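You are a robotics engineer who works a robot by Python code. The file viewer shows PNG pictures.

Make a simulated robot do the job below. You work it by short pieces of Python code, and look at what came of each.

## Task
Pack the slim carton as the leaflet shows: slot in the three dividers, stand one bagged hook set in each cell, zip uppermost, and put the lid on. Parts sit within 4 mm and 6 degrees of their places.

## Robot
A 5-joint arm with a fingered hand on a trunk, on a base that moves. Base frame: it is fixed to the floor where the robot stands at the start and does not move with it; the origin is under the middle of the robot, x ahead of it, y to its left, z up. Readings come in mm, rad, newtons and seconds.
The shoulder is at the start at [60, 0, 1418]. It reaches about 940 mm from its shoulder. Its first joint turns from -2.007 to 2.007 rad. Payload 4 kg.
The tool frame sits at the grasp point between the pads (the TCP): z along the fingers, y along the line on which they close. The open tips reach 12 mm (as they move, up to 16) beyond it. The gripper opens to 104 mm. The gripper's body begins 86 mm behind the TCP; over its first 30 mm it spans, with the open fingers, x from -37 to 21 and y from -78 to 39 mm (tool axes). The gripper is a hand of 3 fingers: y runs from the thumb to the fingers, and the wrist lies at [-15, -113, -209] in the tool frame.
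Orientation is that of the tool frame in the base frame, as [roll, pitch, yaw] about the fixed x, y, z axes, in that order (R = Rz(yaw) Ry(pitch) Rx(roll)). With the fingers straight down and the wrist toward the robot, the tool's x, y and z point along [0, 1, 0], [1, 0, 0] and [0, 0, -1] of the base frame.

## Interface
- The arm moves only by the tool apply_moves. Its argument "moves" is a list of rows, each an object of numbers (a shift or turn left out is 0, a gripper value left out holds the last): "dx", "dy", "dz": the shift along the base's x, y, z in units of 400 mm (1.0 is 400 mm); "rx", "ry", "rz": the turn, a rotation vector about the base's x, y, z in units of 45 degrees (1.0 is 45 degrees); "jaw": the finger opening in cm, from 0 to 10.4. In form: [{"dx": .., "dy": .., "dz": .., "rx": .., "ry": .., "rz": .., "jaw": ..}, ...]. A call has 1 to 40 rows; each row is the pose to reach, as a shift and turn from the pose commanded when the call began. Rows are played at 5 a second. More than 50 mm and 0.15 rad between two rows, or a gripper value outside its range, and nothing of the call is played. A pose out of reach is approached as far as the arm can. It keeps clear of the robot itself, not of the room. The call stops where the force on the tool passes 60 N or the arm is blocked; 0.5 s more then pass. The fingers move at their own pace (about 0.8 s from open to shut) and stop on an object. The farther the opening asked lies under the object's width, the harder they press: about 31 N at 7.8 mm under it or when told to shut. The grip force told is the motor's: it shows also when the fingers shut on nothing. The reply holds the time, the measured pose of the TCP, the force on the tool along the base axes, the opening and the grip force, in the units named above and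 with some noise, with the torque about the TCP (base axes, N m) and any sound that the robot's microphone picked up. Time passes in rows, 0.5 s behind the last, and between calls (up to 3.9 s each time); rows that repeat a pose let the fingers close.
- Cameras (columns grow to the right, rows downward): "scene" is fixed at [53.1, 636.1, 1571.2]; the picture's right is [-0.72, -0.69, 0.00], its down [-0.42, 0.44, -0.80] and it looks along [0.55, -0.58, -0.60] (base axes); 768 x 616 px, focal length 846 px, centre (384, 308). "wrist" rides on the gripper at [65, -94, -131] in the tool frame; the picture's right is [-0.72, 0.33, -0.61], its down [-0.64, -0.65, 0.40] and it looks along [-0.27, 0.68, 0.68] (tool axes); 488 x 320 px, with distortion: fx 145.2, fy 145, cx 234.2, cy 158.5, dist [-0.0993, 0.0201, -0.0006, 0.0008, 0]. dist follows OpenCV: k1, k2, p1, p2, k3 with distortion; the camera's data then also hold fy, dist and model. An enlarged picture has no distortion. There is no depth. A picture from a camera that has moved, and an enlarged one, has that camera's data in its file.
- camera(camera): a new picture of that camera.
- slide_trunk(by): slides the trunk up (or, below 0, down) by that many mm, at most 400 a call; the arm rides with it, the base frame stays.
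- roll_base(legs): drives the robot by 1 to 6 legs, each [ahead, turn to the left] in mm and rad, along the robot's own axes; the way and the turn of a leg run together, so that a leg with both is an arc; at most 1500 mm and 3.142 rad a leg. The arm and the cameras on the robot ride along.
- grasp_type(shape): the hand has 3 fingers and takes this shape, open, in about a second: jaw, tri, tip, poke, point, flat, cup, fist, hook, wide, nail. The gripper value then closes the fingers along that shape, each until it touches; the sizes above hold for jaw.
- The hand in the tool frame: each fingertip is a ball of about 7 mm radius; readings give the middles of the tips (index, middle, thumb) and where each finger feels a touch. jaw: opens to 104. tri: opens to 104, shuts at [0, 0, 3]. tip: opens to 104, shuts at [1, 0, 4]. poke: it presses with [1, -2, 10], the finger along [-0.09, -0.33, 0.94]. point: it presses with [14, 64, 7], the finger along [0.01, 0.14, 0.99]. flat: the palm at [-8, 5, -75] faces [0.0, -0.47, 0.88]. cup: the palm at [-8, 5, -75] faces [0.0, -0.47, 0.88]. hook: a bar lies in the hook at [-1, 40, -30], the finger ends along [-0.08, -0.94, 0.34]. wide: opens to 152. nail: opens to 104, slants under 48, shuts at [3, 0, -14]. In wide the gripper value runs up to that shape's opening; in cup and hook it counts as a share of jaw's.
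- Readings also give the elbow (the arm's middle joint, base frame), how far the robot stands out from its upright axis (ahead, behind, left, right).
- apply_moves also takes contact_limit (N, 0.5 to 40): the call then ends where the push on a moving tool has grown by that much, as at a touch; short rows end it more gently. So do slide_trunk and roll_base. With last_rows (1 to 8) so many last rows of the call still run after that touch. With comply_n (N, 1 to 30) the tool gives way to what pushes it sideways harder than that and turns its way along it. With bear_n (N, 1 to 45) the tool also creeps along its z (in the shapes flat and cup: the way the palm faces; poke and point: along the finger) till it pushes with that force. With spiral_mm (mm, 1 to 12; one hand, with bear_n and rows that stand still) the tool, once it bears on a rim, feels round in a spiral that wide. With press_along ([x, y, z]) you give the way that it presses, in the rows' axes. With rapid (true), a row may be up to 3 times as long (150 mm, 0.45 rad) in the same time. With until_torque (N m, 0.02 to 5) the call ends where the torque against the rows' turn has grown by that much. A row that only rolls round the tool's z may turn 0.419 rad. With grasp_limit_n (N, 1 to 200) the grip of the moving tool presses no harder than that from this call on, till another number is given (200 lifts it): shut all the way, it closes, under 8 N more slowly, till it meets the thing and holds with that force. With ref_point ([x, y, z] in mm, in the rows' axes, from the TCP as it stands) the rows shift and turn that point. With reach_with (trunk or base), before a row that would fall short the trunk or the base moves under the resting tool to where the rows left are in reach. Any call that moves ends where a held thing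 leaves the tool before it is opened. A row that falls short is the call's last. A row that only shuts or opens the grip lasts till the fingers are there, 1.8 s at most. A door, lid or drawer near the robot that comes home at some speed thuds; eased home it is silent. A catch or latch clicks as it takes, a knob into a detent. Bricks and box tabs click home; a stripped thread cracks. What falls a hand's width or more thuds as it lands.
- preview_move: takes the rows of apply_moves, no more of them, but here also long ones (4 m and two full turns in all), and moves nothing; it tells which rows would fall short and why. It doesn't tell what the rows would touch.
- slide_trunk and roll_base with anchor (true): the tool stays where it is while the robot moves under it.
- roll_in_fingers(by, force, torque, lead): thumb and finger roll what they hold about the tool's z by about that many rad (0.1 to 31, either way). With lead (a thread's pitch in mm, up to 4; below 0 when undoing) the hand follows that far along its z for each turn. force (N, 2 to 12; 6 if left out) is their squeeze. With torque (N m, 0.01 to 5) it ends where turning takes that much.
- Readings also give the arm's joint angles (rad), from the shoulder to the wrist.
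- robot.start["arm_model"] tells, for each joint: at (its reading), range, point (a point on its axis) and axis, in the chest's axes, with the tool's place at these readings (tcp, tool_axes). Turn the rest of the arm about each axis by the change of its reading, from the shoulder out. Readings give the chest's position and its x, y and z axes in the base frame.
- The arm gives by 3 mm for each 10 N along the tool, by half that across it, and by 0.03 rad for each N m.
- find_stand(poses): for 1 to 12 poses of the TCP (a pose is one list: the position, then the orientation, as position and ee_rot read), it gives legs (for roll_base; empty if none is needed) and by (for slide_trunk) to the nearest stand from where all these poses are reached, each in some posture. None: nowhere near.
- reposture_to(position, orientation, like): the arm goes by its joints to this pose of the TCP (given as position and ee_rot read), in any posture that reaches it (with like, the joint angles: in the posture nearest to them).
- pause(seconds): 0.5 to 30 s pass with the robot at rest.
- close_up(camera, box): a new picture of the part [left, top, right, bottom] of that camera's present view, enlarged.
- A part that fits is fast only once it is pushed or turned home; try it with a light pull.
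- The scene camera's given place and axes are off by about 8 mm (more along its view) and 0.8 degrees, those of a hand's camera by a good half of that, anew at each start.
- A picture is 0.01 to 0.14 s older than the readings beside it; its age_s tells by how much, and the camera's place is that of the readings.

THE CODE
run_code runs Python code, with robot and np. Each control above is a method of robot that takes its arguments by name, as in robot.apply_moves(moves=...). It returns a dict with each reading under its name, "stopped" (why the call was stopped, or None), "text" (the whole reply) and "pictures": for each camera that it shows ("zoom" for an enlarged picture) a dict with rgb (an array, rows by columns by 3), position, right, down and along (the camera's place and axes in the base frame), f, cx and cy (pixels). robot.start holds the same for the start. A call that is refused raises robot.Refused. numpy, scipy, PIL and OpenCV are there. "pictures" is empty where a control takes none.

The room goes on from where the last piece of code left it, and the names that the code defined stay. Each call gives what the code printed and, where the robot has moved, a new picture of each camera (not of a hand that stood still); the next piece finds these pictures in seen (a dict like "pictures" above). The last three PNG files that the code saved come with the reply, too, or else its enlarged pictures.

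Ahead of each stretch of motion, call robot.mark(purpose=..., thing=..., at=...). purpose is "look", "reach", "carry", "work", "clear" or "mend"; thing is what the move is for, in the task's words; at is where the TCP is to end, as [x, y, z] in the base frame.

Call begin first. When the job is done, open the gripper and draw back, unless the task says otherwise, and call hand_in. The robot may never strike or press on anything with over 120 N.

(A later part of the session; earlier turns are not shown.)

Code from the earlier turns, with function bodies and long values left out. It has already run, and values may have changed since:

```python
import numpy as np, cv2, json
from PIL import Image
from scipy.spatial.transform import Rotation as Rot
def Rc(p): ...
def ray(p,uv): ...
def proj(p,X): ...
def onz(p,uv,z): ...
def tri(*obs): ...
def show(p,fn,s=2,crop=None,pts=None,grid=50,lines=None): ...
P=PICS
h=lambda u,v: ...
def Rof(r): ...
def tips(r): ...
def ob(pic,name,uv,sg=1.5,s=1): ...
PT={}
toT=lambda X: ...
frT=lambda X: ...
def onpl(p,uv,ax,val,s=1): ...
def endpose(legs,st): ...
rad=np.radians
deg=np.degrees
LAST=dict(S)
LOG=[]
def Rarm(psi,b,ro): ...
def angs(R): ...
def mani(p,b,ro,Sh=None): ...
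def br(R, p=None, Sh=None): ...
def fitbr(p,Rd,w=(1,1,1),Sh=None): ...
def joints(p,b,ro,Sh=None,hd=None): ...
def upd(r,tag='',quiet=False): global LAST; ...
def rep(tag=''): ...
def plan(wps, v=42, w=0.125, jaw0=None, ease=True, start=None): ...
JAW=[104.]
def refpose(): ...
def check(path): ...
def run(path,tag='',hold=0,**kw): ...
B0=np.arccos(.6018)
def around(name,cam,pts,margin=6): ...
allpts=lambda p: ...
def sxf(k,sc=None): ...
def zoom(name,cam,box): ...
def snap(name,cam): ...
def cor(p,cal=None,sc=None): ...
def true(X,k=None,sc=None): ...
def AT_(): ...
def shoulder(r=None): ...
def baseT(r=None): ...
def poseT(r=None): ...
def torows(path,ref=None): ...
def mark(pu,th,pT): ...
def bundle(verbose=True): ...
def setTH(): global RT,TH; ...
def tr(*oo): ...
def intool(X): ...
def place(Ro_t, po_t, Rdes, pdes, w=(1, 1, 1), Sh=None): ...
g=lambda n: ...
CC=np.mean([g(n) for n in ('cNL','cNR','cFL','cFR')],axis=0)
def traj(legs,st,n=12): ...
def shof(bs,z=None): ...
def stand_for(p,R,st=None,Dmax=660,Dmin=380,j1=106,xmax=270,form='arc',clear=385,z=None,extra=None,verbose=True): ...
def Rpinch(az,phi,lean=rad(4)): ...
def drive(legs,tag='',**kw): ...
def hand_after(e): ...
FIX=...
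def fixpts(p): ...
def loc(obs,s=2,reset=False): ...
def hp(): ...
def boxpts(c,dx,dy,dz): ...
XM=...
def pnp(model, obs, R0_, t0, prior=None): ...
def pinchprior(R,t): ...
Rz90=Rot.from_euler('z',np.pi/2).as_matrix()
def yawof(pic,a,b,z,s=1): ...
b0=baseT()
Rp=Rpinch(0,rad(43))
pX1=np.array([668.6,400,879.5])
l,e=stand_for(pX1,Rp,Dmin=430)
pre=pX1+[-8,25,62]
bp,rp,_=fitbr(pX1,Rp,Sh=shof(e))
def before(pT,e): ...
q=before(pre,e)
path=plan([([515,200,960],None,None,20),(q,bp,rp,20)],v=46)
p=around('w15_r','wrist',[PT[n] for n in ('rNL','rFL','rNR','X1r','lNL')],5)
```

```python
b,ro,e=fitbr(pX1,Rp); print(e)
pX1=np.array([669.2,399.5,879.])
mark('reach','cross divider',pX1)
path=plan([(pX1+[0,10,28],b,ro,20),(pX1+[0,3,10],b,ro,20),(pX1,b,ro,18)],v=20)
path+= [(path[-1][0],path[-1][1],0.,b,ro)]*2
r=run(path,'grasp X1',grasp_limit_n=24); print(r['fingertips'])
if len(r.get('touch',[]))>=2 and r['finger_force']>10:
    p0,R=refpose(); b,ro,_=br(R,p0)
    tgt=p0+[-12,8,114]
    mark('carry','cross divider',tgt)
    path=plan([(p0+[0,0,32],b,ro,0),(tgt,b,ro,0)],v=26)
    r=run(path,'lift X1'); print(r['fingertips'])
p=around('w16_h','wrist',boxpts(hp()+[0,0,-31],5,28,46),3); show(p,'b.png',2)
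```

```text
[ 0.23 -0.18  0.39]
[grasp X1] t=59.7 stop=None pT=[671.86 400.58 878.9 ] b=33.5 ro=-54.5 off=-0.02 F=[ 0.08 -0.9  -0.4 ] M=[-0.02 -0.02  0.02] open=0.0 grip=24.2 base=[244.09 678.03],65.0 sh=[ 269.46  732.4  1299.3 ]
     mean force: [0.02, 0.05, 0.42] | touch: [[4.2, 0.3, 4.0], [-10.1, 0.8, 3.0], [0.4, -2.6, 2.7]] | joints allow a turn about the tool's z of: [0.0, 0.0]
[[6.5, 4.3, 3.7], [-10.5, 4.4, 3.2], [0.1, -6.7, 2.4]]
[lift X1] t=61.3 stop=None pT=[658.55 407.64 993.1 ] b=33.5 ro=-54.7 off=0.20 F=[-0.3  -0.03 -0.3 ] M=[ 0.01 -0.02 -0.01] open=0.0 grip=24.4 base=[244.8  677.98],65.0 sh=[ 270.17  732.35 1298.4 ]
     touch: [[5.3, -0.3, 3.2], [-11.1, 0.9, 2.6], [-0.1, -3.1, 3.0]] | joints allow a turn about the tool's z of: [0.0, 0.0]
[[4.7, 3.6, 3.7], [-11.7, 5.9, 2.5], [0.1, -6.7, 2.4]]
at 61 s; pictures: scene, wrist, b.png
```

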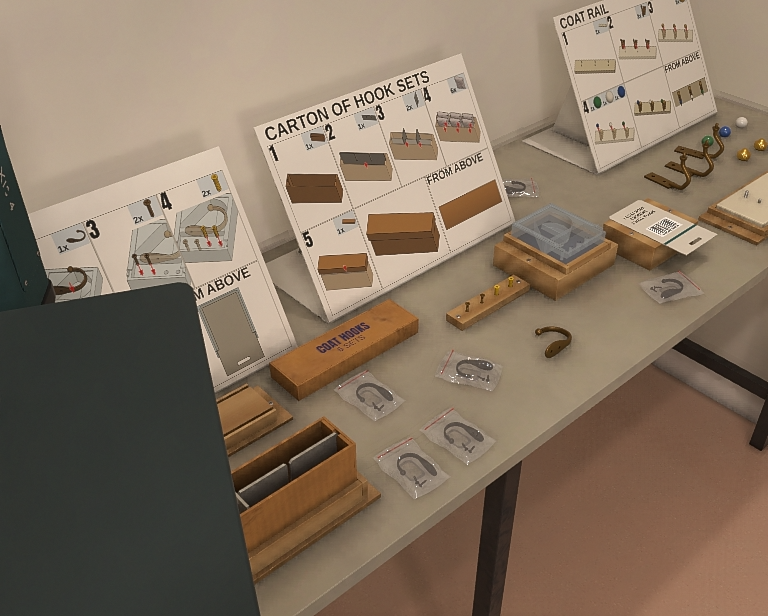

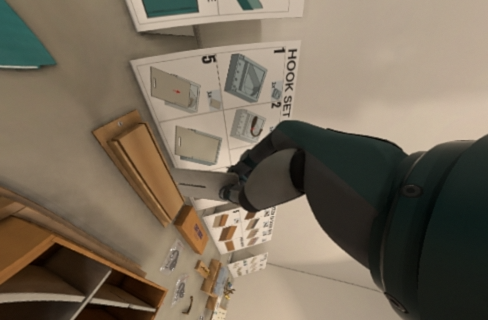

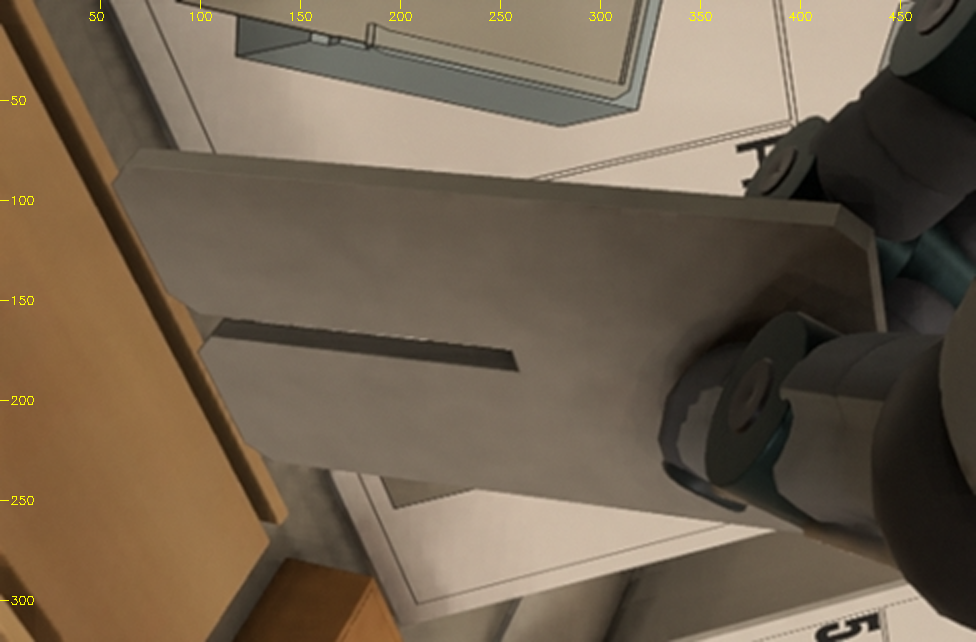

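```python
Rx,tx=pnp(XM,{'w16_h':(2,dict(lb_u=(132,165),lb_l=(115,185),sl_o=(168,292),sr_i=(213,336),sr_o=(200,351),rb_l=(246,441),rb_u=(277,462),st_l=(510,350),st_r=(519,372),lt_l=(832,225),lt_u=(866,253),B_lb_u=(140,148),B_lt_l=(840,204),B_lt_u=(875,231)))},np.eye(3),hp()+[0,0,-72],pinchprior)
p,R=refpose(); Ro=R.T@Rx; po=R.T@(tx-p)
print('tips on the plate',(toT(true(tips(LAST)))-tx)@Rx)
Rq=Rot.from_euler('z',rad(1.5)).as_matrix()@Rz90@Ro.T; pq=np.array([CC[0],311.3,838])-Rq@po; print(pq,deg(angs(Rq)))
for f in ('arc','2arc'): l,e=stand_for(pq,Rq,form=f,Dmax=660)
```

```text
pnp cost 4.8 t [653.47 403.77 921.55] +- [0.26 0.35 0.3 ] rot [-1.46  3.18 -1.19] +- [0.23 0.28 0.35] []
tips on the plate [[ 5.18  3.48 66.34]
 [ 7.01 -7.88 78.32]
 [-5.28  0.11 69.2 ]]
[523.73 312.28 909.79] [ 57.02  31.79 -51.08]
arc legs [(np.float64(-1064.7), np.float64(35.7))] end [ 114.48 -361.42] 100.7 az 57.0 D 610 leg 385
2arc legs [(np.float64(-521.7), np.float64(17.2)), (np.float64(-528.9), np.float64(22.1))] end [ 128.05 -345.39] 104.3 az 57.0 D 593 leg 385
at 61 s; pictures: none, as the robot has not moved
```

```python
l,e=stand_for(pq,Rq,form='arc',Dmax=660)
mark('carry','cross divider',[CC[0],311.3,980])
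r=drive(l,'stand 3b')
snap('w17_full','wrist'); zoom('w17_E','wrist',[165,120,240,200]); zoom('w17_F','wrist',[0,60,200,260])
tq,b,ro,e=place(Ro,po,Rz90,[CC[0],311.3,908],w=(1,1,.35)); print(tq,e,joints(tq,b,ro))
path=plan([([580,0,1000],None,None,0),(tq+[3,-45,15],b,ro,0),(tq,b,ro,0)],v=44)
r=run(path,'X1 over slot'); print(r['fingertips'])
FIX.remove('X1r')
p=around('w18','wrist',[PT[n] for n in ('cNR','cFR','cFL','cNL','rNR')]+[frT(tq)],5); show(p,'a.png',2,pts=fixpts(p))
p=around('w18_h','wrist',boxpts([CC[0],311,935],28,8,50),3); show(p,'b.png',2,pts=fixpts(p))
p=around('s18_h','scene',boxpts([CC[0],311,940],28,8,50),8); show(p,'c.png',1,pts=fixpts(p))
```

```text
arc legs [(np.float64(-1064.7), np.float64(35.7))] end [ 114.48 -361.42] 100.7 az 57.0 D 610 leg 385
[stand 3b] t=66.6 stop=None pT=[ 618.   -320.67  992.3 ] b=33.6 ro=-54.6 off=-0.08 F=[ 0.   0.  -0.6] M=[0.03 0.02 0.  ] open=0.0 grip=24.2 base=[ 124.21 -350.62],101.4 sh=[ 112.31 -291.82 1298.75]
     touch: [[5.1, 0.3, 3.7], [-11.1, 1.1, 2.5], [0.2, -2.7, 2.9]]
[523.87 312.2  979.8 ] [0.07 0.11 1.54] (array([ 0.77,  1.13,  1.43, -0.44, -0.89]), np.float64(573.0854771740021))
[X1 over slot] t=70.4 stop=None pT=[525.61 313.05 979.7 ] b=31.7 ro=-51.2 off=0.11 F=[ 0.42 -0.27 -0.7 ] M=[ 0.03  0.01 -0.02] open=0.0 grip=23.8 base=[ 123.71 -350.56],101.4 sh=[ 111.81 -291.76 1299.29]
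     touch: [[6.8, 0.4, 2.8], [-12.6, 1.7, 2.9], [0.1, -3.1, 2.9]] | joints allow a turn about the tool's z of: [0.0, 0.0]
[[7.2, 3.3, 4.1], [-11.7, 5.9, 2.5], [0.1, -6.7, 2.4]]
at 70 s; pictures: scene, wrist, a.png, b.png, c.png
```

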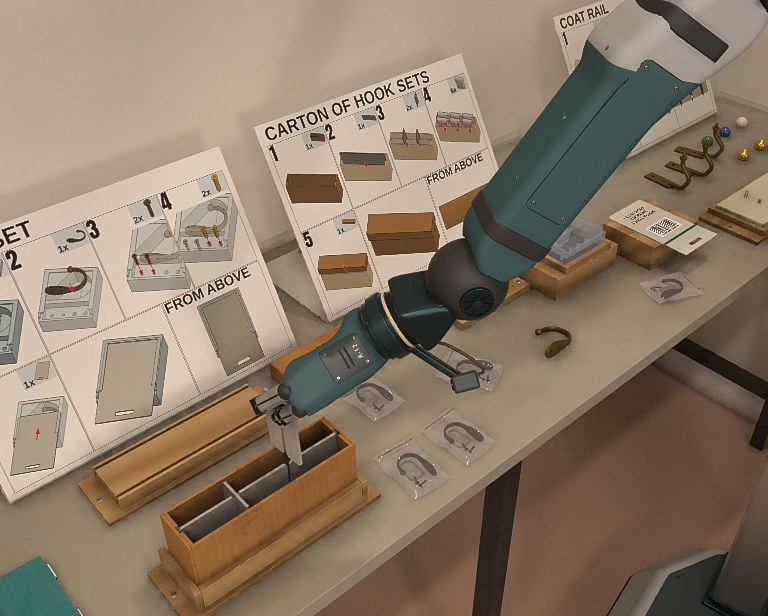

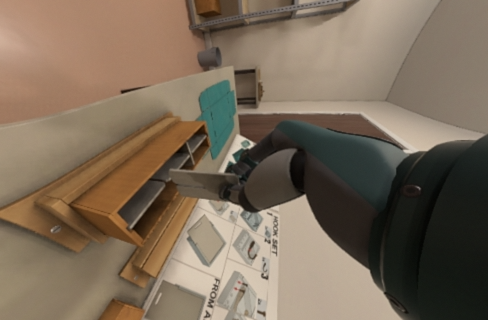

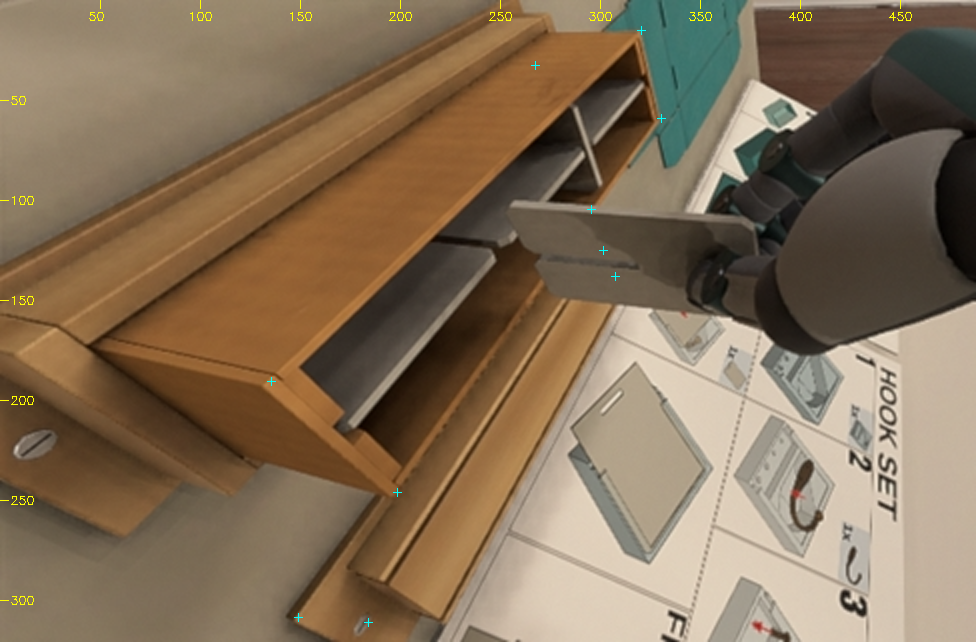

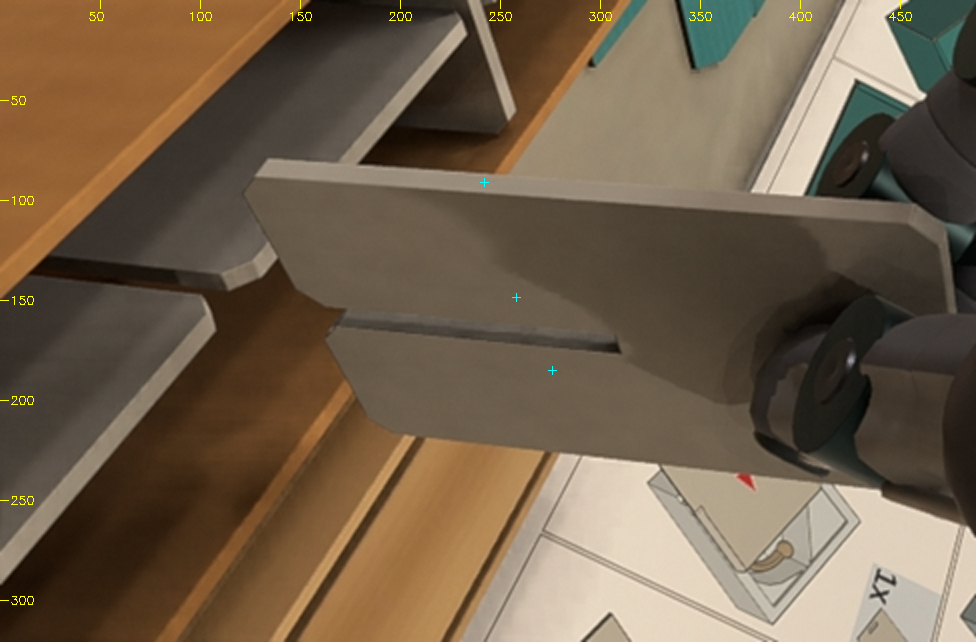

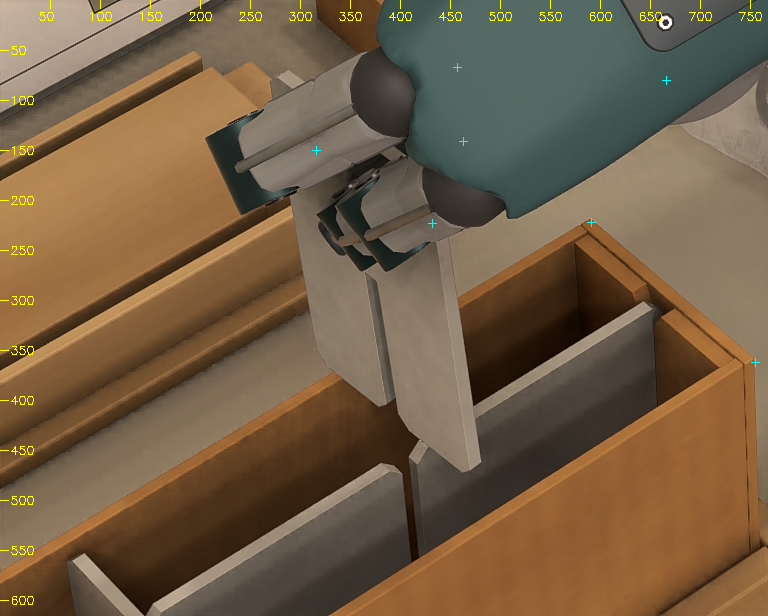

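```python
loc({'w18':dict(cNL=(637,32),cFL=(659,120),cNR=(262,386),cFR=(391,497),rNR=(290,618),scrRR=(361,626),cNRb=(88,346),cNLb=(554,32))})
wo=(2,dict(lb_u=(256,176),lb_l=(244,194),sl_o=(296,288),sl_i=(326,306),sr_i=(340,326),sr_o=(327,340),rb_l=(370,418),rb_u=(395,432),st_r=(623,353),lt_l=(902,222),lt_u=(937,245),B_lb_u=(267,158),B_lt_l=(913,204),B_lt_u=(947,226)))
Rx,tx=pnp(XM,{'w18_h':wo},Rz90,hp()+[0,0,-72],pinchprior)
Rx,tx=pnp(XM,{'w18_h':wo,'s18_h':(1,dict(B_lb_u=(468,473),lb_u=(481,464),B_lb_l=(458,470),B_sr_o=(379,406),B_sl_o=(410,432),B_rb_u=(317,346),B_rb_l=(328,365),B_rt_l=(270,80),rt_u=(289,70)))},Rz90,hp()+[0,0,-72],pinchprior)
print('LD slot',[onpl('w18_h',uv,0,CC[0]-1.25,2) for uv in [(220,274),(254,262),(201,296),(205,313)]],[onpl('s18_h',uv,0,CC[0]-1.25) for uv in [(389,468),(402,473),(416,465)]])
p,R=refpose(); Ro=R.T@Rx; po=R.T@(tx-p)
print('tips on the plate',(toT(true(tips(LAST)))-tx)@Rx)
print(place(Ro,po,Rz90,[CC[0],311.3,898]),p)
```

```text
loc cost 13.7 tcp moved by [-0.22  1.72  0.  ] dyaw 0.24 +- 0.16 [('cNL', [1.1, -0.9]), ('cFL', [-0.1, -0.3]), ('cNR', [-0.1, -0.4]), ('cFR', [-0.3, -0.1]), ('rNR', [0.1, 2.4]), ('scrRR', [0.2, 0.1]), ('cNRb', [0.8, 0.3]), ('cNLb', [-5.8, -0.3])]
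pnp cost 9.1 t [527.19 310.27 906.73] +- [0.35 0.3  0.32] rot [-2.02  0.71  3.81] +- [0.33 0.25 0.35] [('lt_l', [0.6, -0.0]), ('B_lb_u', [0.2, 0.5])]
pnp cost 27.5 t [527.04 309.95 907.1 ] +- [0.12 0.09 0.11] rot [-2.    0.64  3.6 ] +- [0.14 0.14 0.26] [('lt_l', [0.8, -0.0]), ('B_lb_u', [0.3, 0.6]), ('lb_u', [-0.5, 0.2]), ('B_lb_l', [0.7, 0.8]), ('B_rb_u', [0.1, 0.9]), ('B_rt_l', [0.5, 0.5])]
LD slot [array([524.62, 311.63, 892.23]), array([524.62, 314.33, 895.57]), array([524.62, 307.58, 892.28]), array([524.62, 304.9 , 894.87])] [array([524.62, 314.99, 897.07]), array([524.62, 311.96, 893.33]), array([524.62, 308.34, 893.14])]
tips on the plate [[ 6.69  4.95 65.37]
 [ 7.84 -7.84 79.56]
 [-3.88  0.39 69.93]]
(array([525.07, 312.67, 970.76]), np.float64(0.5195274312356781), np.float64(-0.8532923476450799), array([0.77, 1.19, 2.26])) [525.39 314.77 979.7 ]
at 70 s; pictures: none, as the robot has not moved
```

```python
ppin=po+Ro@np.array([0,0,70.])
wp=[]
for z,w,pt,dz in [(899,(1,1,.35),po,0),(886,(1,1,.35),po,0),(868,(1,1,.45),(po+ppin)/2,35),(852,(1,.7,.8),ppin,70),(841,(1,.5,1),ppin,70)]:
    q,b,ro,e=place(Ro,pt,Rz90,[CC[0],309.9,z+dz],w=w); wp.append((q,b,ro,0)); print(q,deg([b,ro]),e)
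mark('carry','cross divider',wp[-1][0])
path=plan(wp,v=6,w=.04,ease=False)
r=run(path,'X1 down',contact_limit=5); print(r['fingertips'])
p=around('w19_h','wrist',boxpts([CC[0],311,900],28,25,25),3); show(p,'b.png',2,pts=fixpts(p))
```

```text
[523.76 312.03 971.72] [ 29.73 -50.25] [0.13 0.19 3.05]
[523.76 312.03 958.72] [ 29.73 -50.25] [0.13 0.19 3.05]
[523.72 312.06 940.72] [ 29.73 -50.09] [0.21 0.31 2.97]
[523.62 312.2  924.79] [ 30.2  -48.72] [0.49 1.55 2.24]
[523.73 312.23 913.84] [ 31.09 -47.26] [0.47 3.09 1.41]
[X1 down] t=73.9 stop=None pT=[520.76 311.47 914.5 ] b=30.9 ro=-47.0 off=0.04 F=[ 1.13 -0.31  0.  ] M=[ 0.02 -0.09  0.02] open=0.0 grip=23.8 base=[ 126.36 -350.6 ],101.7 sh=[ 114.22 -291.84 1299.3 ]
     touch: [[6.6, 0.0, 3.6], [-12.4, 0.5, 3.1], [0.1, -2.6, 2.8]] | joints allow a turn about the tool's z of: [0.0, 0.0]
[[7.2, 3.3, 4.1], [-11.7, 5.9, 2.5], [0.5, -8.2, 2.4]]
at 74 s; pictures: scene, wrist, b.png
```

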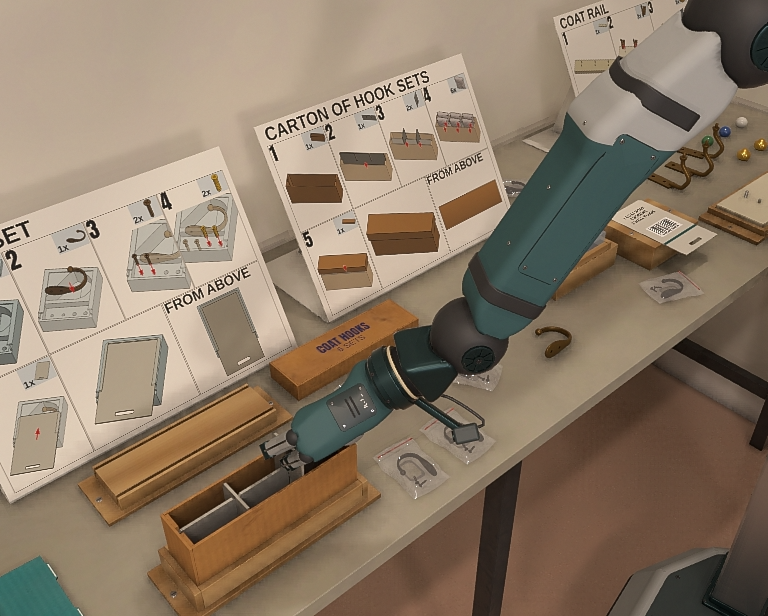

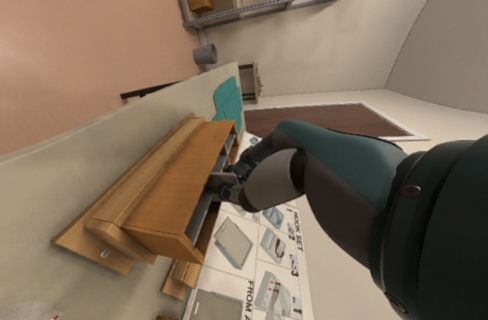

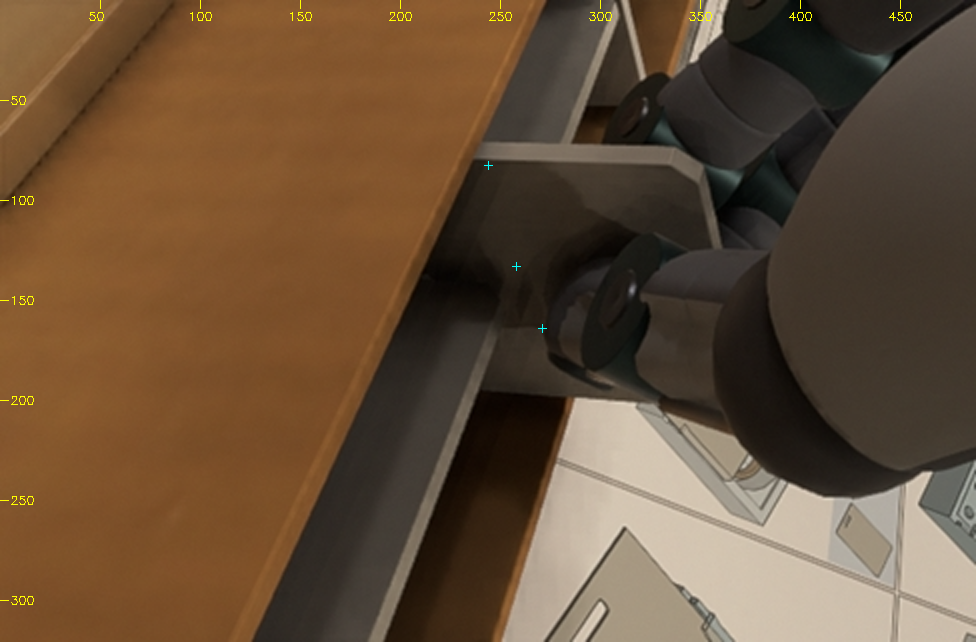

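```python
p,R=refpose(); b,ro,_=br(R,p)
mark('clear','cross divider',p+[-8,0,35])
path=[(p,R,9.,b,ro)]*2; JAW[0]=9
path+=plan([(p+[-1,0,12],b,ro,12),(p+[-8,0,35],b,ro,20)],v=15)
r=run(path,'X1 release')
p=around('s20','scene',[PT[n] for n in ('cNL','cNR','cFL','cFR')],12); show(p,'a.png',1,pts=fixpts(p))
p=around('w20','wrist',boxpts([CC[0],330,890],28,60,8),4); show(p,'b.png',2,pts=fixpts(p))
```

```text
[X1 release] t=76.5 stop=None pT=[512.48 311.97 947.7 ] b=30.7 ro=-47.0 off=0.09 F=[0.07 0.41 0.5 ] M=[-0.03 -0.02 -0.02] open=20.6 grip=0.0 base=[ 126.25 -350.51],101.7 sh=[ 114.11 -291.75 1299.2 ]
     joints allow a turn about the tool's z of: [0.0, 0.0]
at 77 s; pictures: scene, wrist, a.png, b.png
```

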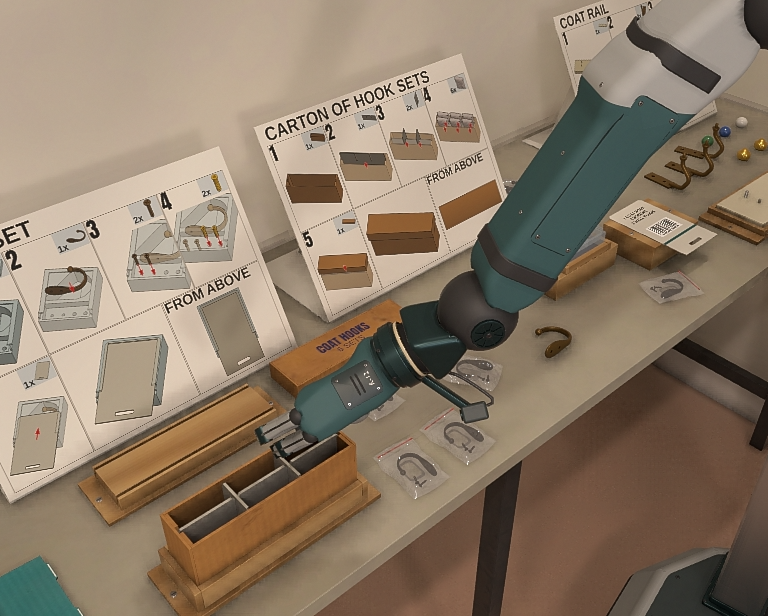

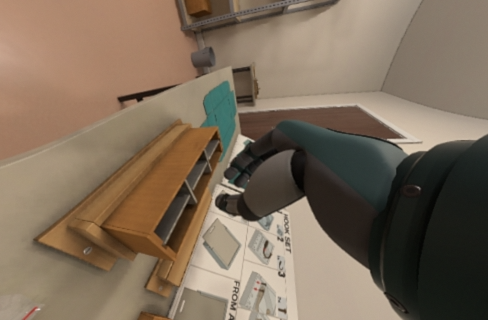

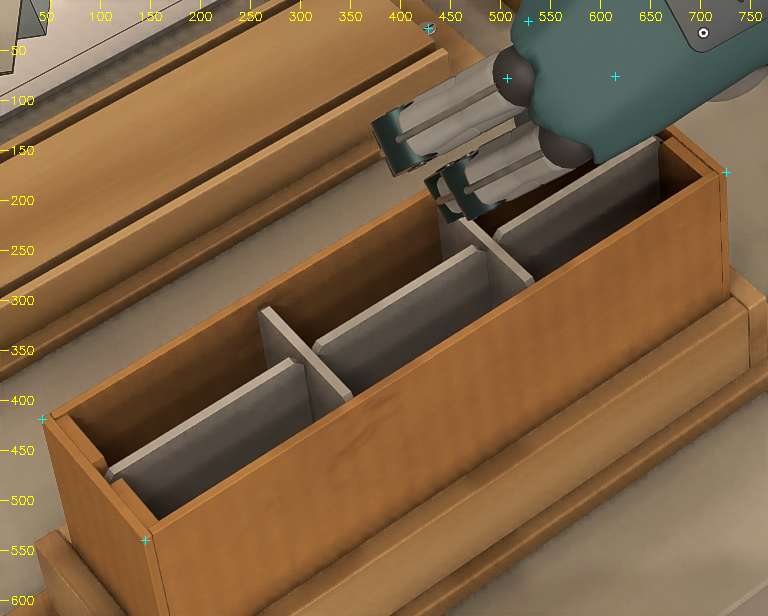

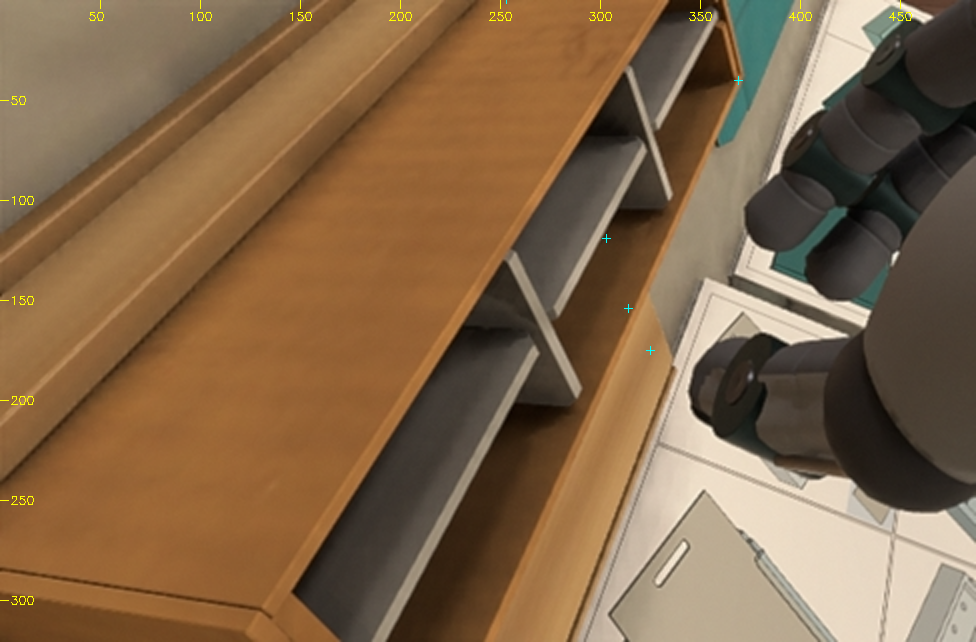

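```python
yawof('w20',(508,259),(573,398),895,2);yawof('w20',(626,70),(666,199),895,2)
yawof('s20',(342,399),(260,311),895);yawof('s20',(523,283),(458,220),895)
BC={}
for n,pic,uvs in [('A','s0_bagA',[(54,264),(331,124),(602,398),(345,555),(89,266),(330,128),(265,368)]),('B','s0_bags',[(383,336),(510,253),(671,377),(561,464),(403,333),(509,256),(500,377)]),('C','s0_bags',[(62,187),(192,112),(331,226),(216,303),(80,183),(191,114),(168,223)]),('D','s0_bags',[(440,139),(495,38),(695,94),(655,192),(464,127),(508,37),(566,135)]),('F','s7_F',[(425,281),(566,408),(299,473),(175,351),(409,274),(538,386),(322,335)])]:
    Q=np.array([onpl(pic,uv,2,z) for uv,z in zip(uvs,[809]*4+[813.5]*2+[810])]); BC[n]=Q
    w=Q[4]-Q[5]; w/=np.linalg.norm(w); u=np.array([w[1],-w[0],0]); c=(Q[4]+Q[5])/2
    print(n,'zip mid',c,'u az',round(deg(np.arctan2(u[1],u[0])),1),[((q-c)@u,(q-c)@w) for q in Q] and np.array([((q-c)@u,(q-c)@w) for q in Q]).round(1).tolist())
print('A corners',tr(('s0_bags',(367,593),1),('w0_bags',(166,250),2)),tr(('s0_bags',(497,511),1),('w0_bags',(309,371),2)))
print('B corners',tr(('s0_bags',(561,464),1),('w0_bags',(385,428),2)),tr(('s0_bags',(671,377),1),('w0_bags',(531,527),2)),tr(('s0_bags',(383,336),1),('w1_b',(425,446),2)))
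print('C corners',tr(('s0_bags',(216,303),1),('w1_b',(400,229),2),('w0_bags',(468,216),2)),tr(('s0_bags',(331,226),1),('w1_b',(499,291),2),('w0_bags',(569,293),2)),tr(('s0_bags',(62,187),1),('w1_b',(450,4),2)))
print('zips',[g(n) for n in ('zAl','zAr','zBl','zBr','zCl','zCr','zDl','zDr','bA','bB','bC')])
print('E',tr(('s0_bagE',(409,236),1),('w11_E',(478,375),2)),tr(('s0_bagE',(429,324),1),('w11_E',(425,331),2)),tr(('s0_bagE',(296,262),1),('w11_E',(494,274),2)))
p=zoom('s20_D','scene',[425,335,520,405]); show(p,'a.png',1)
show(P['w17_E'],'b.png',2); show(P['w17_F'],'c.png',2)
```

```text
w20 [504.96 312.94 895.  ] [548.23 312.02 895.  ] yaw -1.2
w20 [504.69 380.25 895.  ] [548.14 379.26 895.  ] yaw -1.3
s20 [503.57 379.33 895.  ] [547.76 378.92 895.  ] yaw -0.5
s20 [504.11 313.07 895.  ] [538.1  312.71 895.  ] yaw -0.6
A zip mid [522.27 156.54 813.5 ] u az -3.9 [[7.4, 29.1], [4.0, -30.6], [-74.2, -26.6], [-73.9, 29.8], [-0.0, 27.0], [-0.0, -27.0], [-34.5, 15.4]]
B zip mid [522.21  80.26 813.5 ] u az 2.6 [[6.7, 29.2], [3.7, -31.6], [-73.6, -26.0], [-73.6, 29.4], [-0.0, 26.6], [0.0, -26.6], [-34.4, 15.7]]
C zip mid [651.92 114.6  813.5 ] u az 2.0 [[6.6, 29.8], [4.3, -31.3], [-74.0, -25.7], [-73.9, 29.7], [0.0, 26.9], [0.0, -26.9], [-34.0, 15.6]]
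D zip mid [594.16  -5.94 813.5 ] u az 27.6 [[7.5, 31.6], [5.8, -30.1], [-73.0, -25.6], [-73.0, 31.3], [-0.0, 27.2], [0.0, -27.2], [-35.0, 14.3]]
F zip mid [ 481.96 -426.67  813.5 ] u az -110.8 [[6.8, 27.9], [5.5, -32.9], [-75.4, -31.9], [-74.0, 24.3], [-0.0, 27.1], [0.0, -27.1], [-34.8, 15.7]]
A corners (array([452.79, 187.51, 805.43]), [0.4, 0.4]) (array([450.46, 132.2 , 803.57]), [0.2, 0.2])
B corners (array([450.01, 103.11, 804.32]), [0.1, 0.1]) (array([452.78,  47.17, 804.62]), [0.3, 0.3]) (array([530.85, 106.45, 804.43]), [0.1, 0.1])
C corners (array([580.42, 138.5 , 804.71]), [0.4, 0.6, 0.9]) (array([582.36,  83.37, 805.08]), [0.4, 0.6, 0.9]) (array([661.65, 141.43, 804.82]), [0.5, 0.5])
zips [array([524.2 , 182.82, 813.43]), array([520.25, 129.66, 813.45]), array([520.75, 107.02, 813.43]), array([523.52,  53.58, 813.46]), array([651.06, 141.45, 813.46]), array([652.4 ,  88.47, 813.55]), array([581.61,  18.01, 813.47]), array([606.38, -29.91, 813.49]), array([489.04, 174.17, 809.73]), array([487.38,  93.98, 809.7 ]), array([617.03, 128.89, 809.73])]
E (array([ 868.45, -504.6 ,  807.81]), [0.2, 0.2]) (array([ 828.49, -466.95,  807.68]), [0.1, 0.1]) (array([ 883.18, -469.45,  805.08]), [0.2, 0.2])
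at 77 s; pictures: a.png, b.png, c.png
```

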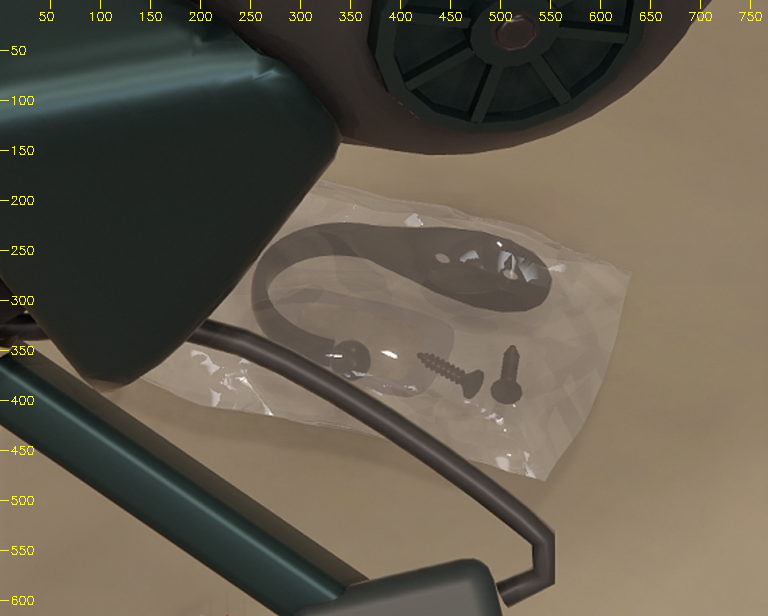

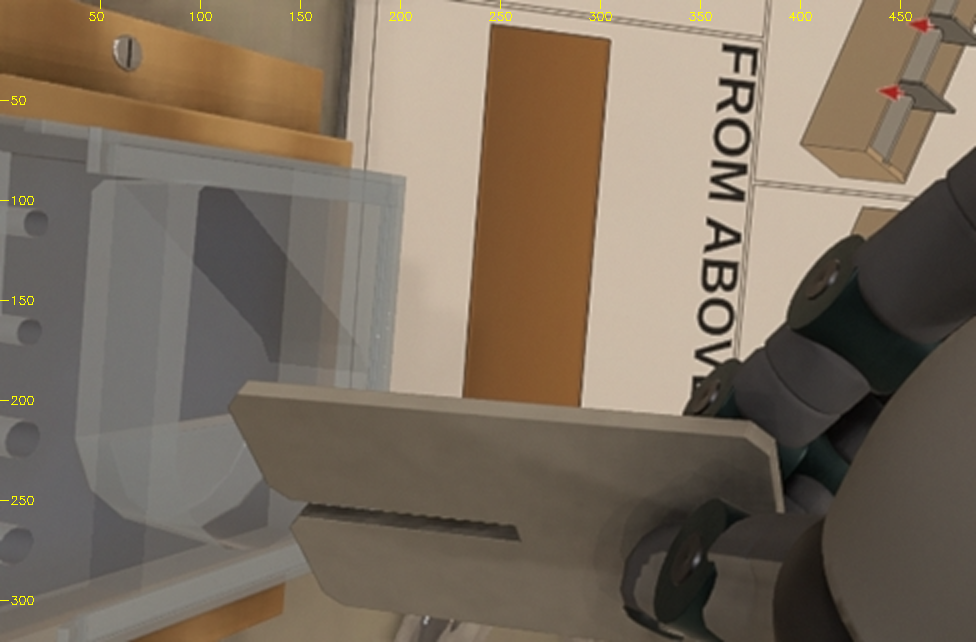

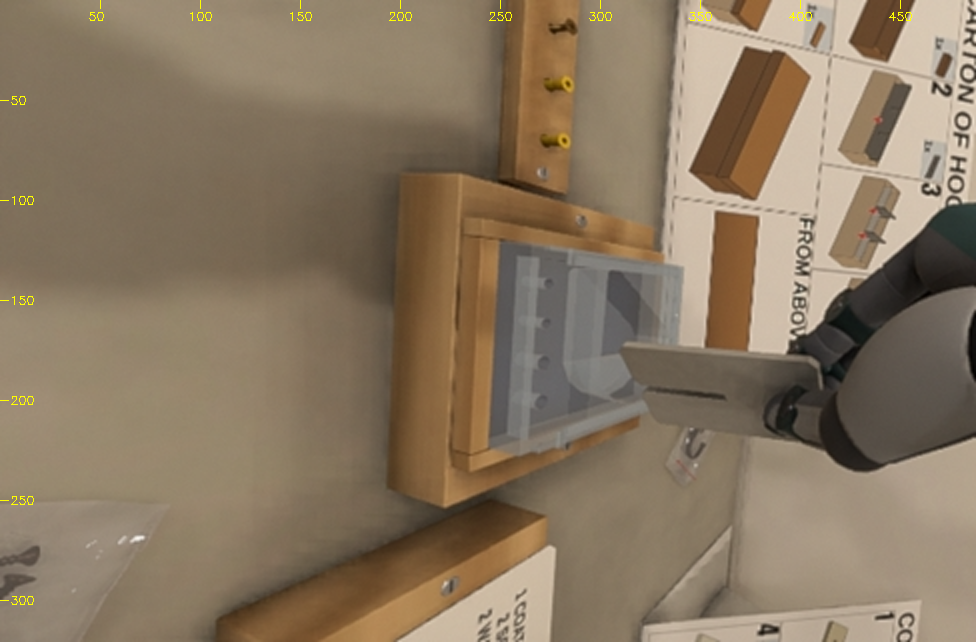

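```python
print('block bot',tr(('s7_F',(241,274),1),('w11_F',(331,481),2)),'top',tr(('s7_F',(271,137),1),('w11_F',(404,518),2)))
print('block screw',tr(('s11_mid',(459,234),1),('w11_F',(543,427),2)),'card far-left',tr(('s11_mid',(396,190),1),('w11_F',(638,372),2)))
zc=tr(('s11_mid',(459,234),1),('w11_F',(543,427),2))[0][2]+1
print('card',[onpl('s7_F',uv,2,zc) for uv in [(457,179),(643,56)]],[onpl('s11_mid',uv,2,zc) for uv in [(396,190),(478,141),(503,136),(645,201)]])
print('blister block',tr(('s11_mid',(247,421),1),('w11_F',(474,24),2)),tr(('s11_mid',(253,365),1),('w11_F',(538,27),2)),tr(('s11_mid',(420,265),1),('w11_F',(536,351),2)),'blister far',tr(('s11_mid',(232,151),1),('w11_F',(754,208),2)))
s='s0'
print('leaflet',onpl(s,(327,320),2,801),onpl(s,(515,222),2,801),'top',[onpl(s,(462,54),1,y) for y in (-360,-380,-400)],[onpl(s,(254,127),1,y) for y in (40,50,60)])
print('rail leaflet',onpl('s11',(597,172),2,801),onpl('s11',(524,141),2,801),[onpl('s11',(554,17),1,y) for y in (-680,-720,-760)])
print('E with z=813',[onpl('s0_bagE',uv,2,z) for uv,z in [((409,236),813.4),((429,324),813.4),((296,262),809.7)]],[onpl('w11_E',uv,2,z,2) for uv,z in [((478,375),813.4),((425,331),813.4),((494,274),809.7)]])
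# the column, from its outline in the scene picture at stand 2a
Lg=[l for t,l in LOG if t=='stand 2a'][0]; c=cor(P['s0']); 
def nrm(a,b):
    n=np.cross(ray(c,a)[1],ray(c,b)[1]); return n/np.linalg.norm(n)
n1,n2=nrm((143,0),(247,616)),nrm((679,0),(557,616)); print(n1,n2)
ch=true(Lg['chest position'],2); ax=true(np.array(Lg['chest position'])+Lg['chest axes'][0],2)-ch; o=c['position']
sg=np.sign(n1@ray(c,(400,300))[1]),np.sign(n2@ray(c,(400,300))[1])
A=np.array([[sg[0]*n1[:2]@ax[:2],-1],[sg[1]*n2[:2]@ax[:2],-1]]); bb=-np.array([sg[0]*n1[:2]@(ch-o)[:2],sg[1]*n2[:2]@(ch-o)[:2]]); print('column offset, radius',np.linalg.solve(A,bb))
p=zoom('s20_base','scene',[560,330,768,616]); show(p,'a.png',1)
show(P['w11_full'],'b.png',2)
```

```text
block bot (array([ 544.37, -421.79,  800.57]), [2.1, 2.1]) top (array([ 542.35, -416.17,  848.17]), [1.7, 1.7])
block screw (array([ 597.72, -434.36,  839.86]), [1.7, 1.7]) card far-left (array([ 657.23, -453.78,  835.52]), [0.7, 0.7])
card [array([ 505.17, -445.21,  840.86]), array([ 505.35, -536.05,  840.86])] [array([ 653.35, -446.79,  840.86]), array([ 655.11, -532.7 ,  840.86]), array([ 648.44, -549.51,  840.86]), array([ 547.35, -547.26,  840.86])]
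blister block (array([ 593.75, -243.58,  800.69]), [1.3, 1.3]) (array([ 595.14, -242.54,  838.45]), [0.9, 0.9]) (array([ 597.55, -397.18,  834.73]), [1.3, 1.3]) blister far (array([ 716.35, -364.67,  872.74]), [0.6, 0.6])
leaflet [789.79  50.71 801.  ] [ 789.49 -370.11  801.  ] top [array([ 929.62, -360.  , 1065.91]), array([ 948.3 , -380.  , 1055.71]), array([ 966.98, -400.  , 1045.51])] [array([ 955.22,   40.  , 1050.86]), array([ 939.31,   50.  , 1059.57]), array([ 923.4 ,   60.  , 1068.27])]
rail leaflet [ 807.1  -627.37  801.  ] [ 988.69 -623.83  801.  ] [array([ 993.29, -680.  , 1041.21]), array([1023.56, -720.  , 1024.98]), array([1053.83, -760.  , 1008.75])]
E with z=813 [array([ 861.87, -495.95,  813.4 ]), array([ 822.39, -458.85,  813.4 ]), array([ 878.15, -463.19,  809.7 ])] [array([ 858.77, -498.35,  813.4 ]), array([ 819.07, -461.1 ,  813.4 ]), array([ 874.29, -464.53,  809.7 ])]
[0.51 0.86 0.  ] [ 0.91  0.42 -0.01]
column offset, radius [-111.24   78.76]
at 77 s; pictures: a.png, b.png
```

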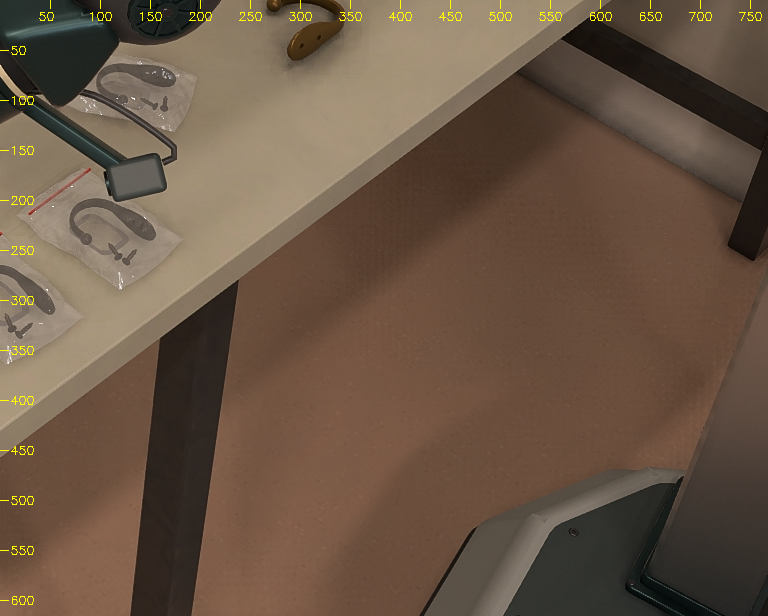

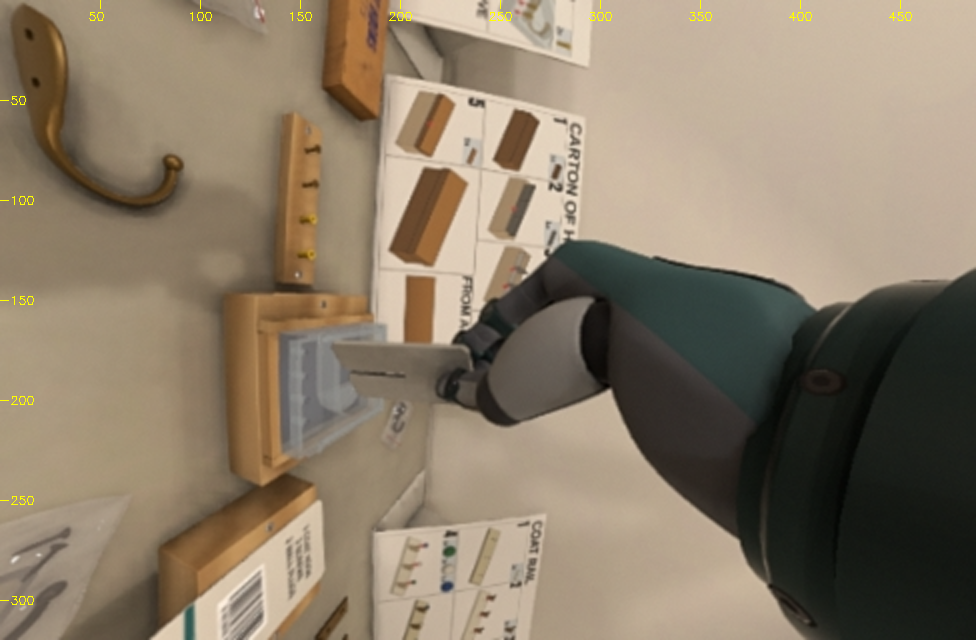

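```python
ZT=801.2
BAG={'A':(np.array([522.2,156.3]),-4.1),'B':(np.array([522.2,80.3]),2.8),'C':(np.array([651.8,114.8]),1.7),'D':(np.array([594.1,-5.9]),27.5),'F':(np.array([482.0,-426.7]),-110.8),'E':(np.array([841.5,-478.5]),-133.2)}
def bagpt(n,u,z=0,w=0):
    c,a=BAG[n]; a=rad(a); return np.r_[c+u*np.array([np.cos(a),np.sin(a)])+w*np.array([-np.sin(a),np.cos(a)]),z]
pre=bagpt('F',-60,865)
mark('reach','bagged hook set',pre)
r=drive([[0,rad(-12)]],'turn')
path=plan([([560,-40,950],rad(45),rad(-20),60),([508,-300,915],B0+rad(1),0,80),(pre,B0+rad(1),0,80)],v=46); check(path)
r=run(path,'pre F'); print(r['fingertips'])
p=around('w21','wrist',[frT(bagpt('F',u,807,w)) for u in (10,-78) for w in (-34,34)]+[frT([545,-420,840]),frT([505,-446,841])]+list(true(tips(LAST))),8); show(p,'a.png',2,pts=proj(cor(p),frT([bagpt('F',0,813.4,27),bagpt('F',0,813.4,-27),bagpt('F',-34.5,809.7,15.5),[544,-420,801],[505,-446,841]])))
p=around('s21','scene',[frT(bagpt('F',u,807,w)) for u in (10,-78) for w in (-34,34)]+list(true(tips(LAST))),25); show(p,'b.png',1,pts=proj(cor(p),true(tips(LAST))))
```

```text
[turn] t=77.8 stop=None pT=[643.94 215.03 949.  ] b=30.8 ro=-47.1 off=-0.09 F=[ 0.17 -0.79 -0.1 ] M=[-0.04 -0.    0.  ] open=20.6 grip=0.0 base=[ 125.93 -350.34],89.5 sh=[ 126.49 -290.34 1299.19]
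rows 17 jmin [ 0.78  0.82  1.51 -0.85 -0.78] jmax [ 1.81  1.16  2.4  -0.53  0.  ]
   preview: every row is in reach
fingertips at the last pose, as now bent (base frame): [[489.0, -411.0, 861.0], [483.0, -428.0, 861.0], [454.0, -406.0, 863.0]]
[pre F] t=81.7 stop=None pT=[ 503.23 -368.74  862.3 ] b=53.7 ro=0.4 off=-0.15 F=[0.2  0.02 0.8 ] M=[-0.03  0.07  0.01] open=79.1 grip=0.0 base=[ 126.25 -350.51],89.5 sh=[ 126.75 -290.51 1299.29]
     joints allow a turn about the tool's z of: [0.0, 0.0]
[[5.9, 46.7, 4.0], [-11.9, 46.8, 4.6], [0.2, -48.2, 3.5]]
at 82 s; pictures: scene, wrist, a.png, b.png
```

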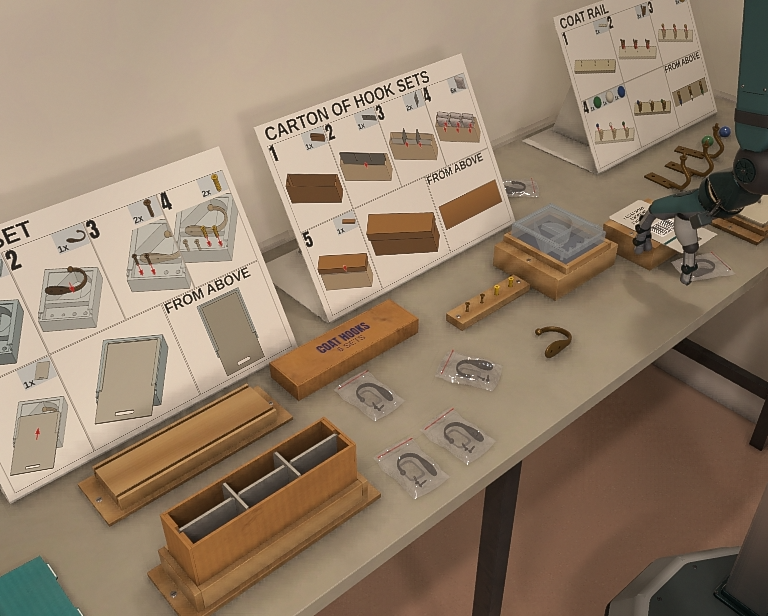

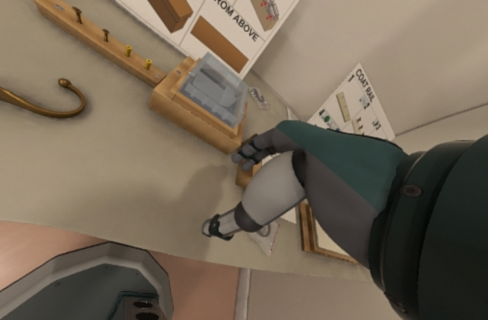

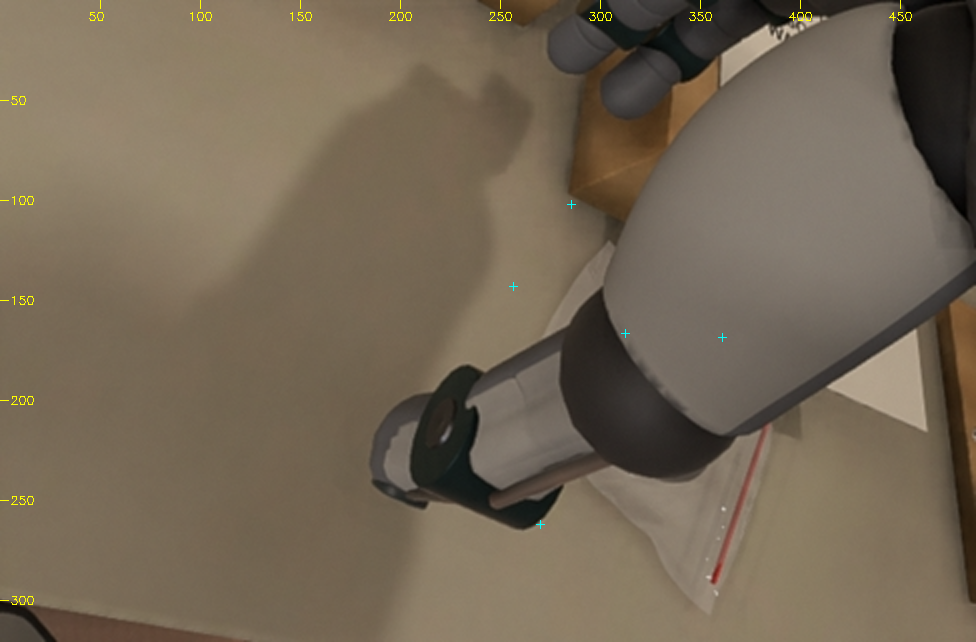

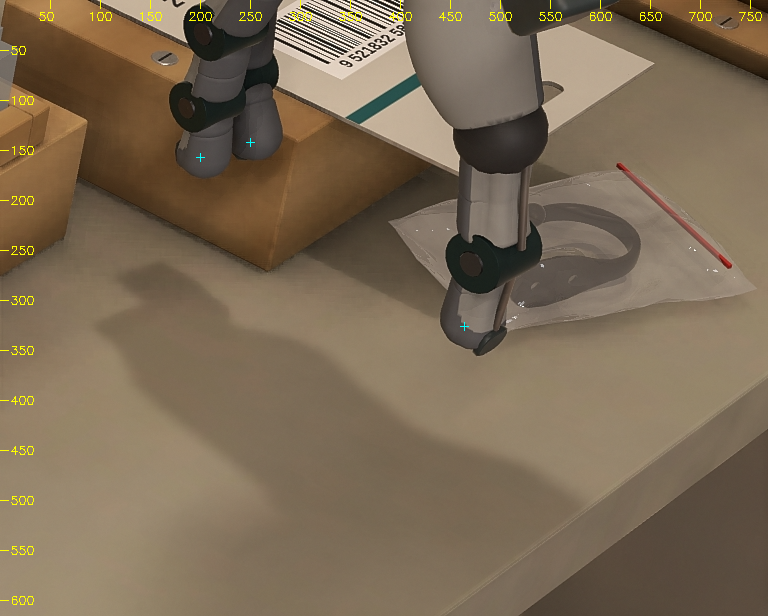

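```python
def bagfrom(pic,l,r,s=1):
    a,b=onpl(pic,l,2,813.4,s),onpl(pic,r,2,813.4,s); w=a-b; L=np.linalg.norm(w); w/=L
    out=(((a+b)/2)[:2],deg(np.arctan2(-w[0],w[1]))); print('zip',out,'len',round(L,1)); return out
BAG['F']=bagfrom('s21',(619,164),(730,266))
print('corners',[onpl('s21',uv,2,804.6) for uv in [(388,221),(757,289)]],'wrist',onpl('w21',(714,582),2,813.4,2),onpl('w21',(610,241),2,804.6,2),'block',onpl('w21',(569,193),2,801,2),onpl('s21',(270,272),2,801))
print('card',tr(('s21',(655,63),1),('w21',(928,431),2)))
print(LOG[-1][1]['text'][-300:])
s=snap('s21_full','scene'); d=np.abs(s['rgb'].astype(int)-P['s11']['rgb'].astype(int)).max(2); Image.fromarray(np.clip(d*3,0,255).astype(np.uint8)).save('a.png')
p=zoom('w21_top','wrist',[130,30,330,200]); show(p,'b.png',2)
```

```text
zip (array([ 477.5 , -512.84]), np.float64(-115.25325609276722)) len 53.8
corners [array([ 535.5 , -461.91,  804.6 ]), array([ 447.46, -509.93,  804.6 ])] wrist [ 454.48 -475.22  813.4 ] [ 536.11 -434.5   804.6 ] block [ 546.94 -419.17  801.  ] [ 545.57 -419.8   801.  ]
card (array([ 503.62, -533.45,  842.91]), [0.0, 0.0])
w a turn about the tool's z of: [0.0, 0.0]
trunk travel left (down, up): [-812.0, 178.0]
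robot x, y, heading: [94.1, -360.5, 1.48]
stands out: [286.0, 286.0, 326.0, 447.0]
chest position: [97.3, -360.4, 1299.3]
chest axes: [[0.0928, 0.9957, -0.0001], [-0.9957, 0.0928, 0.0001], [0.0001, 0.0001, 1.0]]
at 82 s; pictures: a.png, b.png
```

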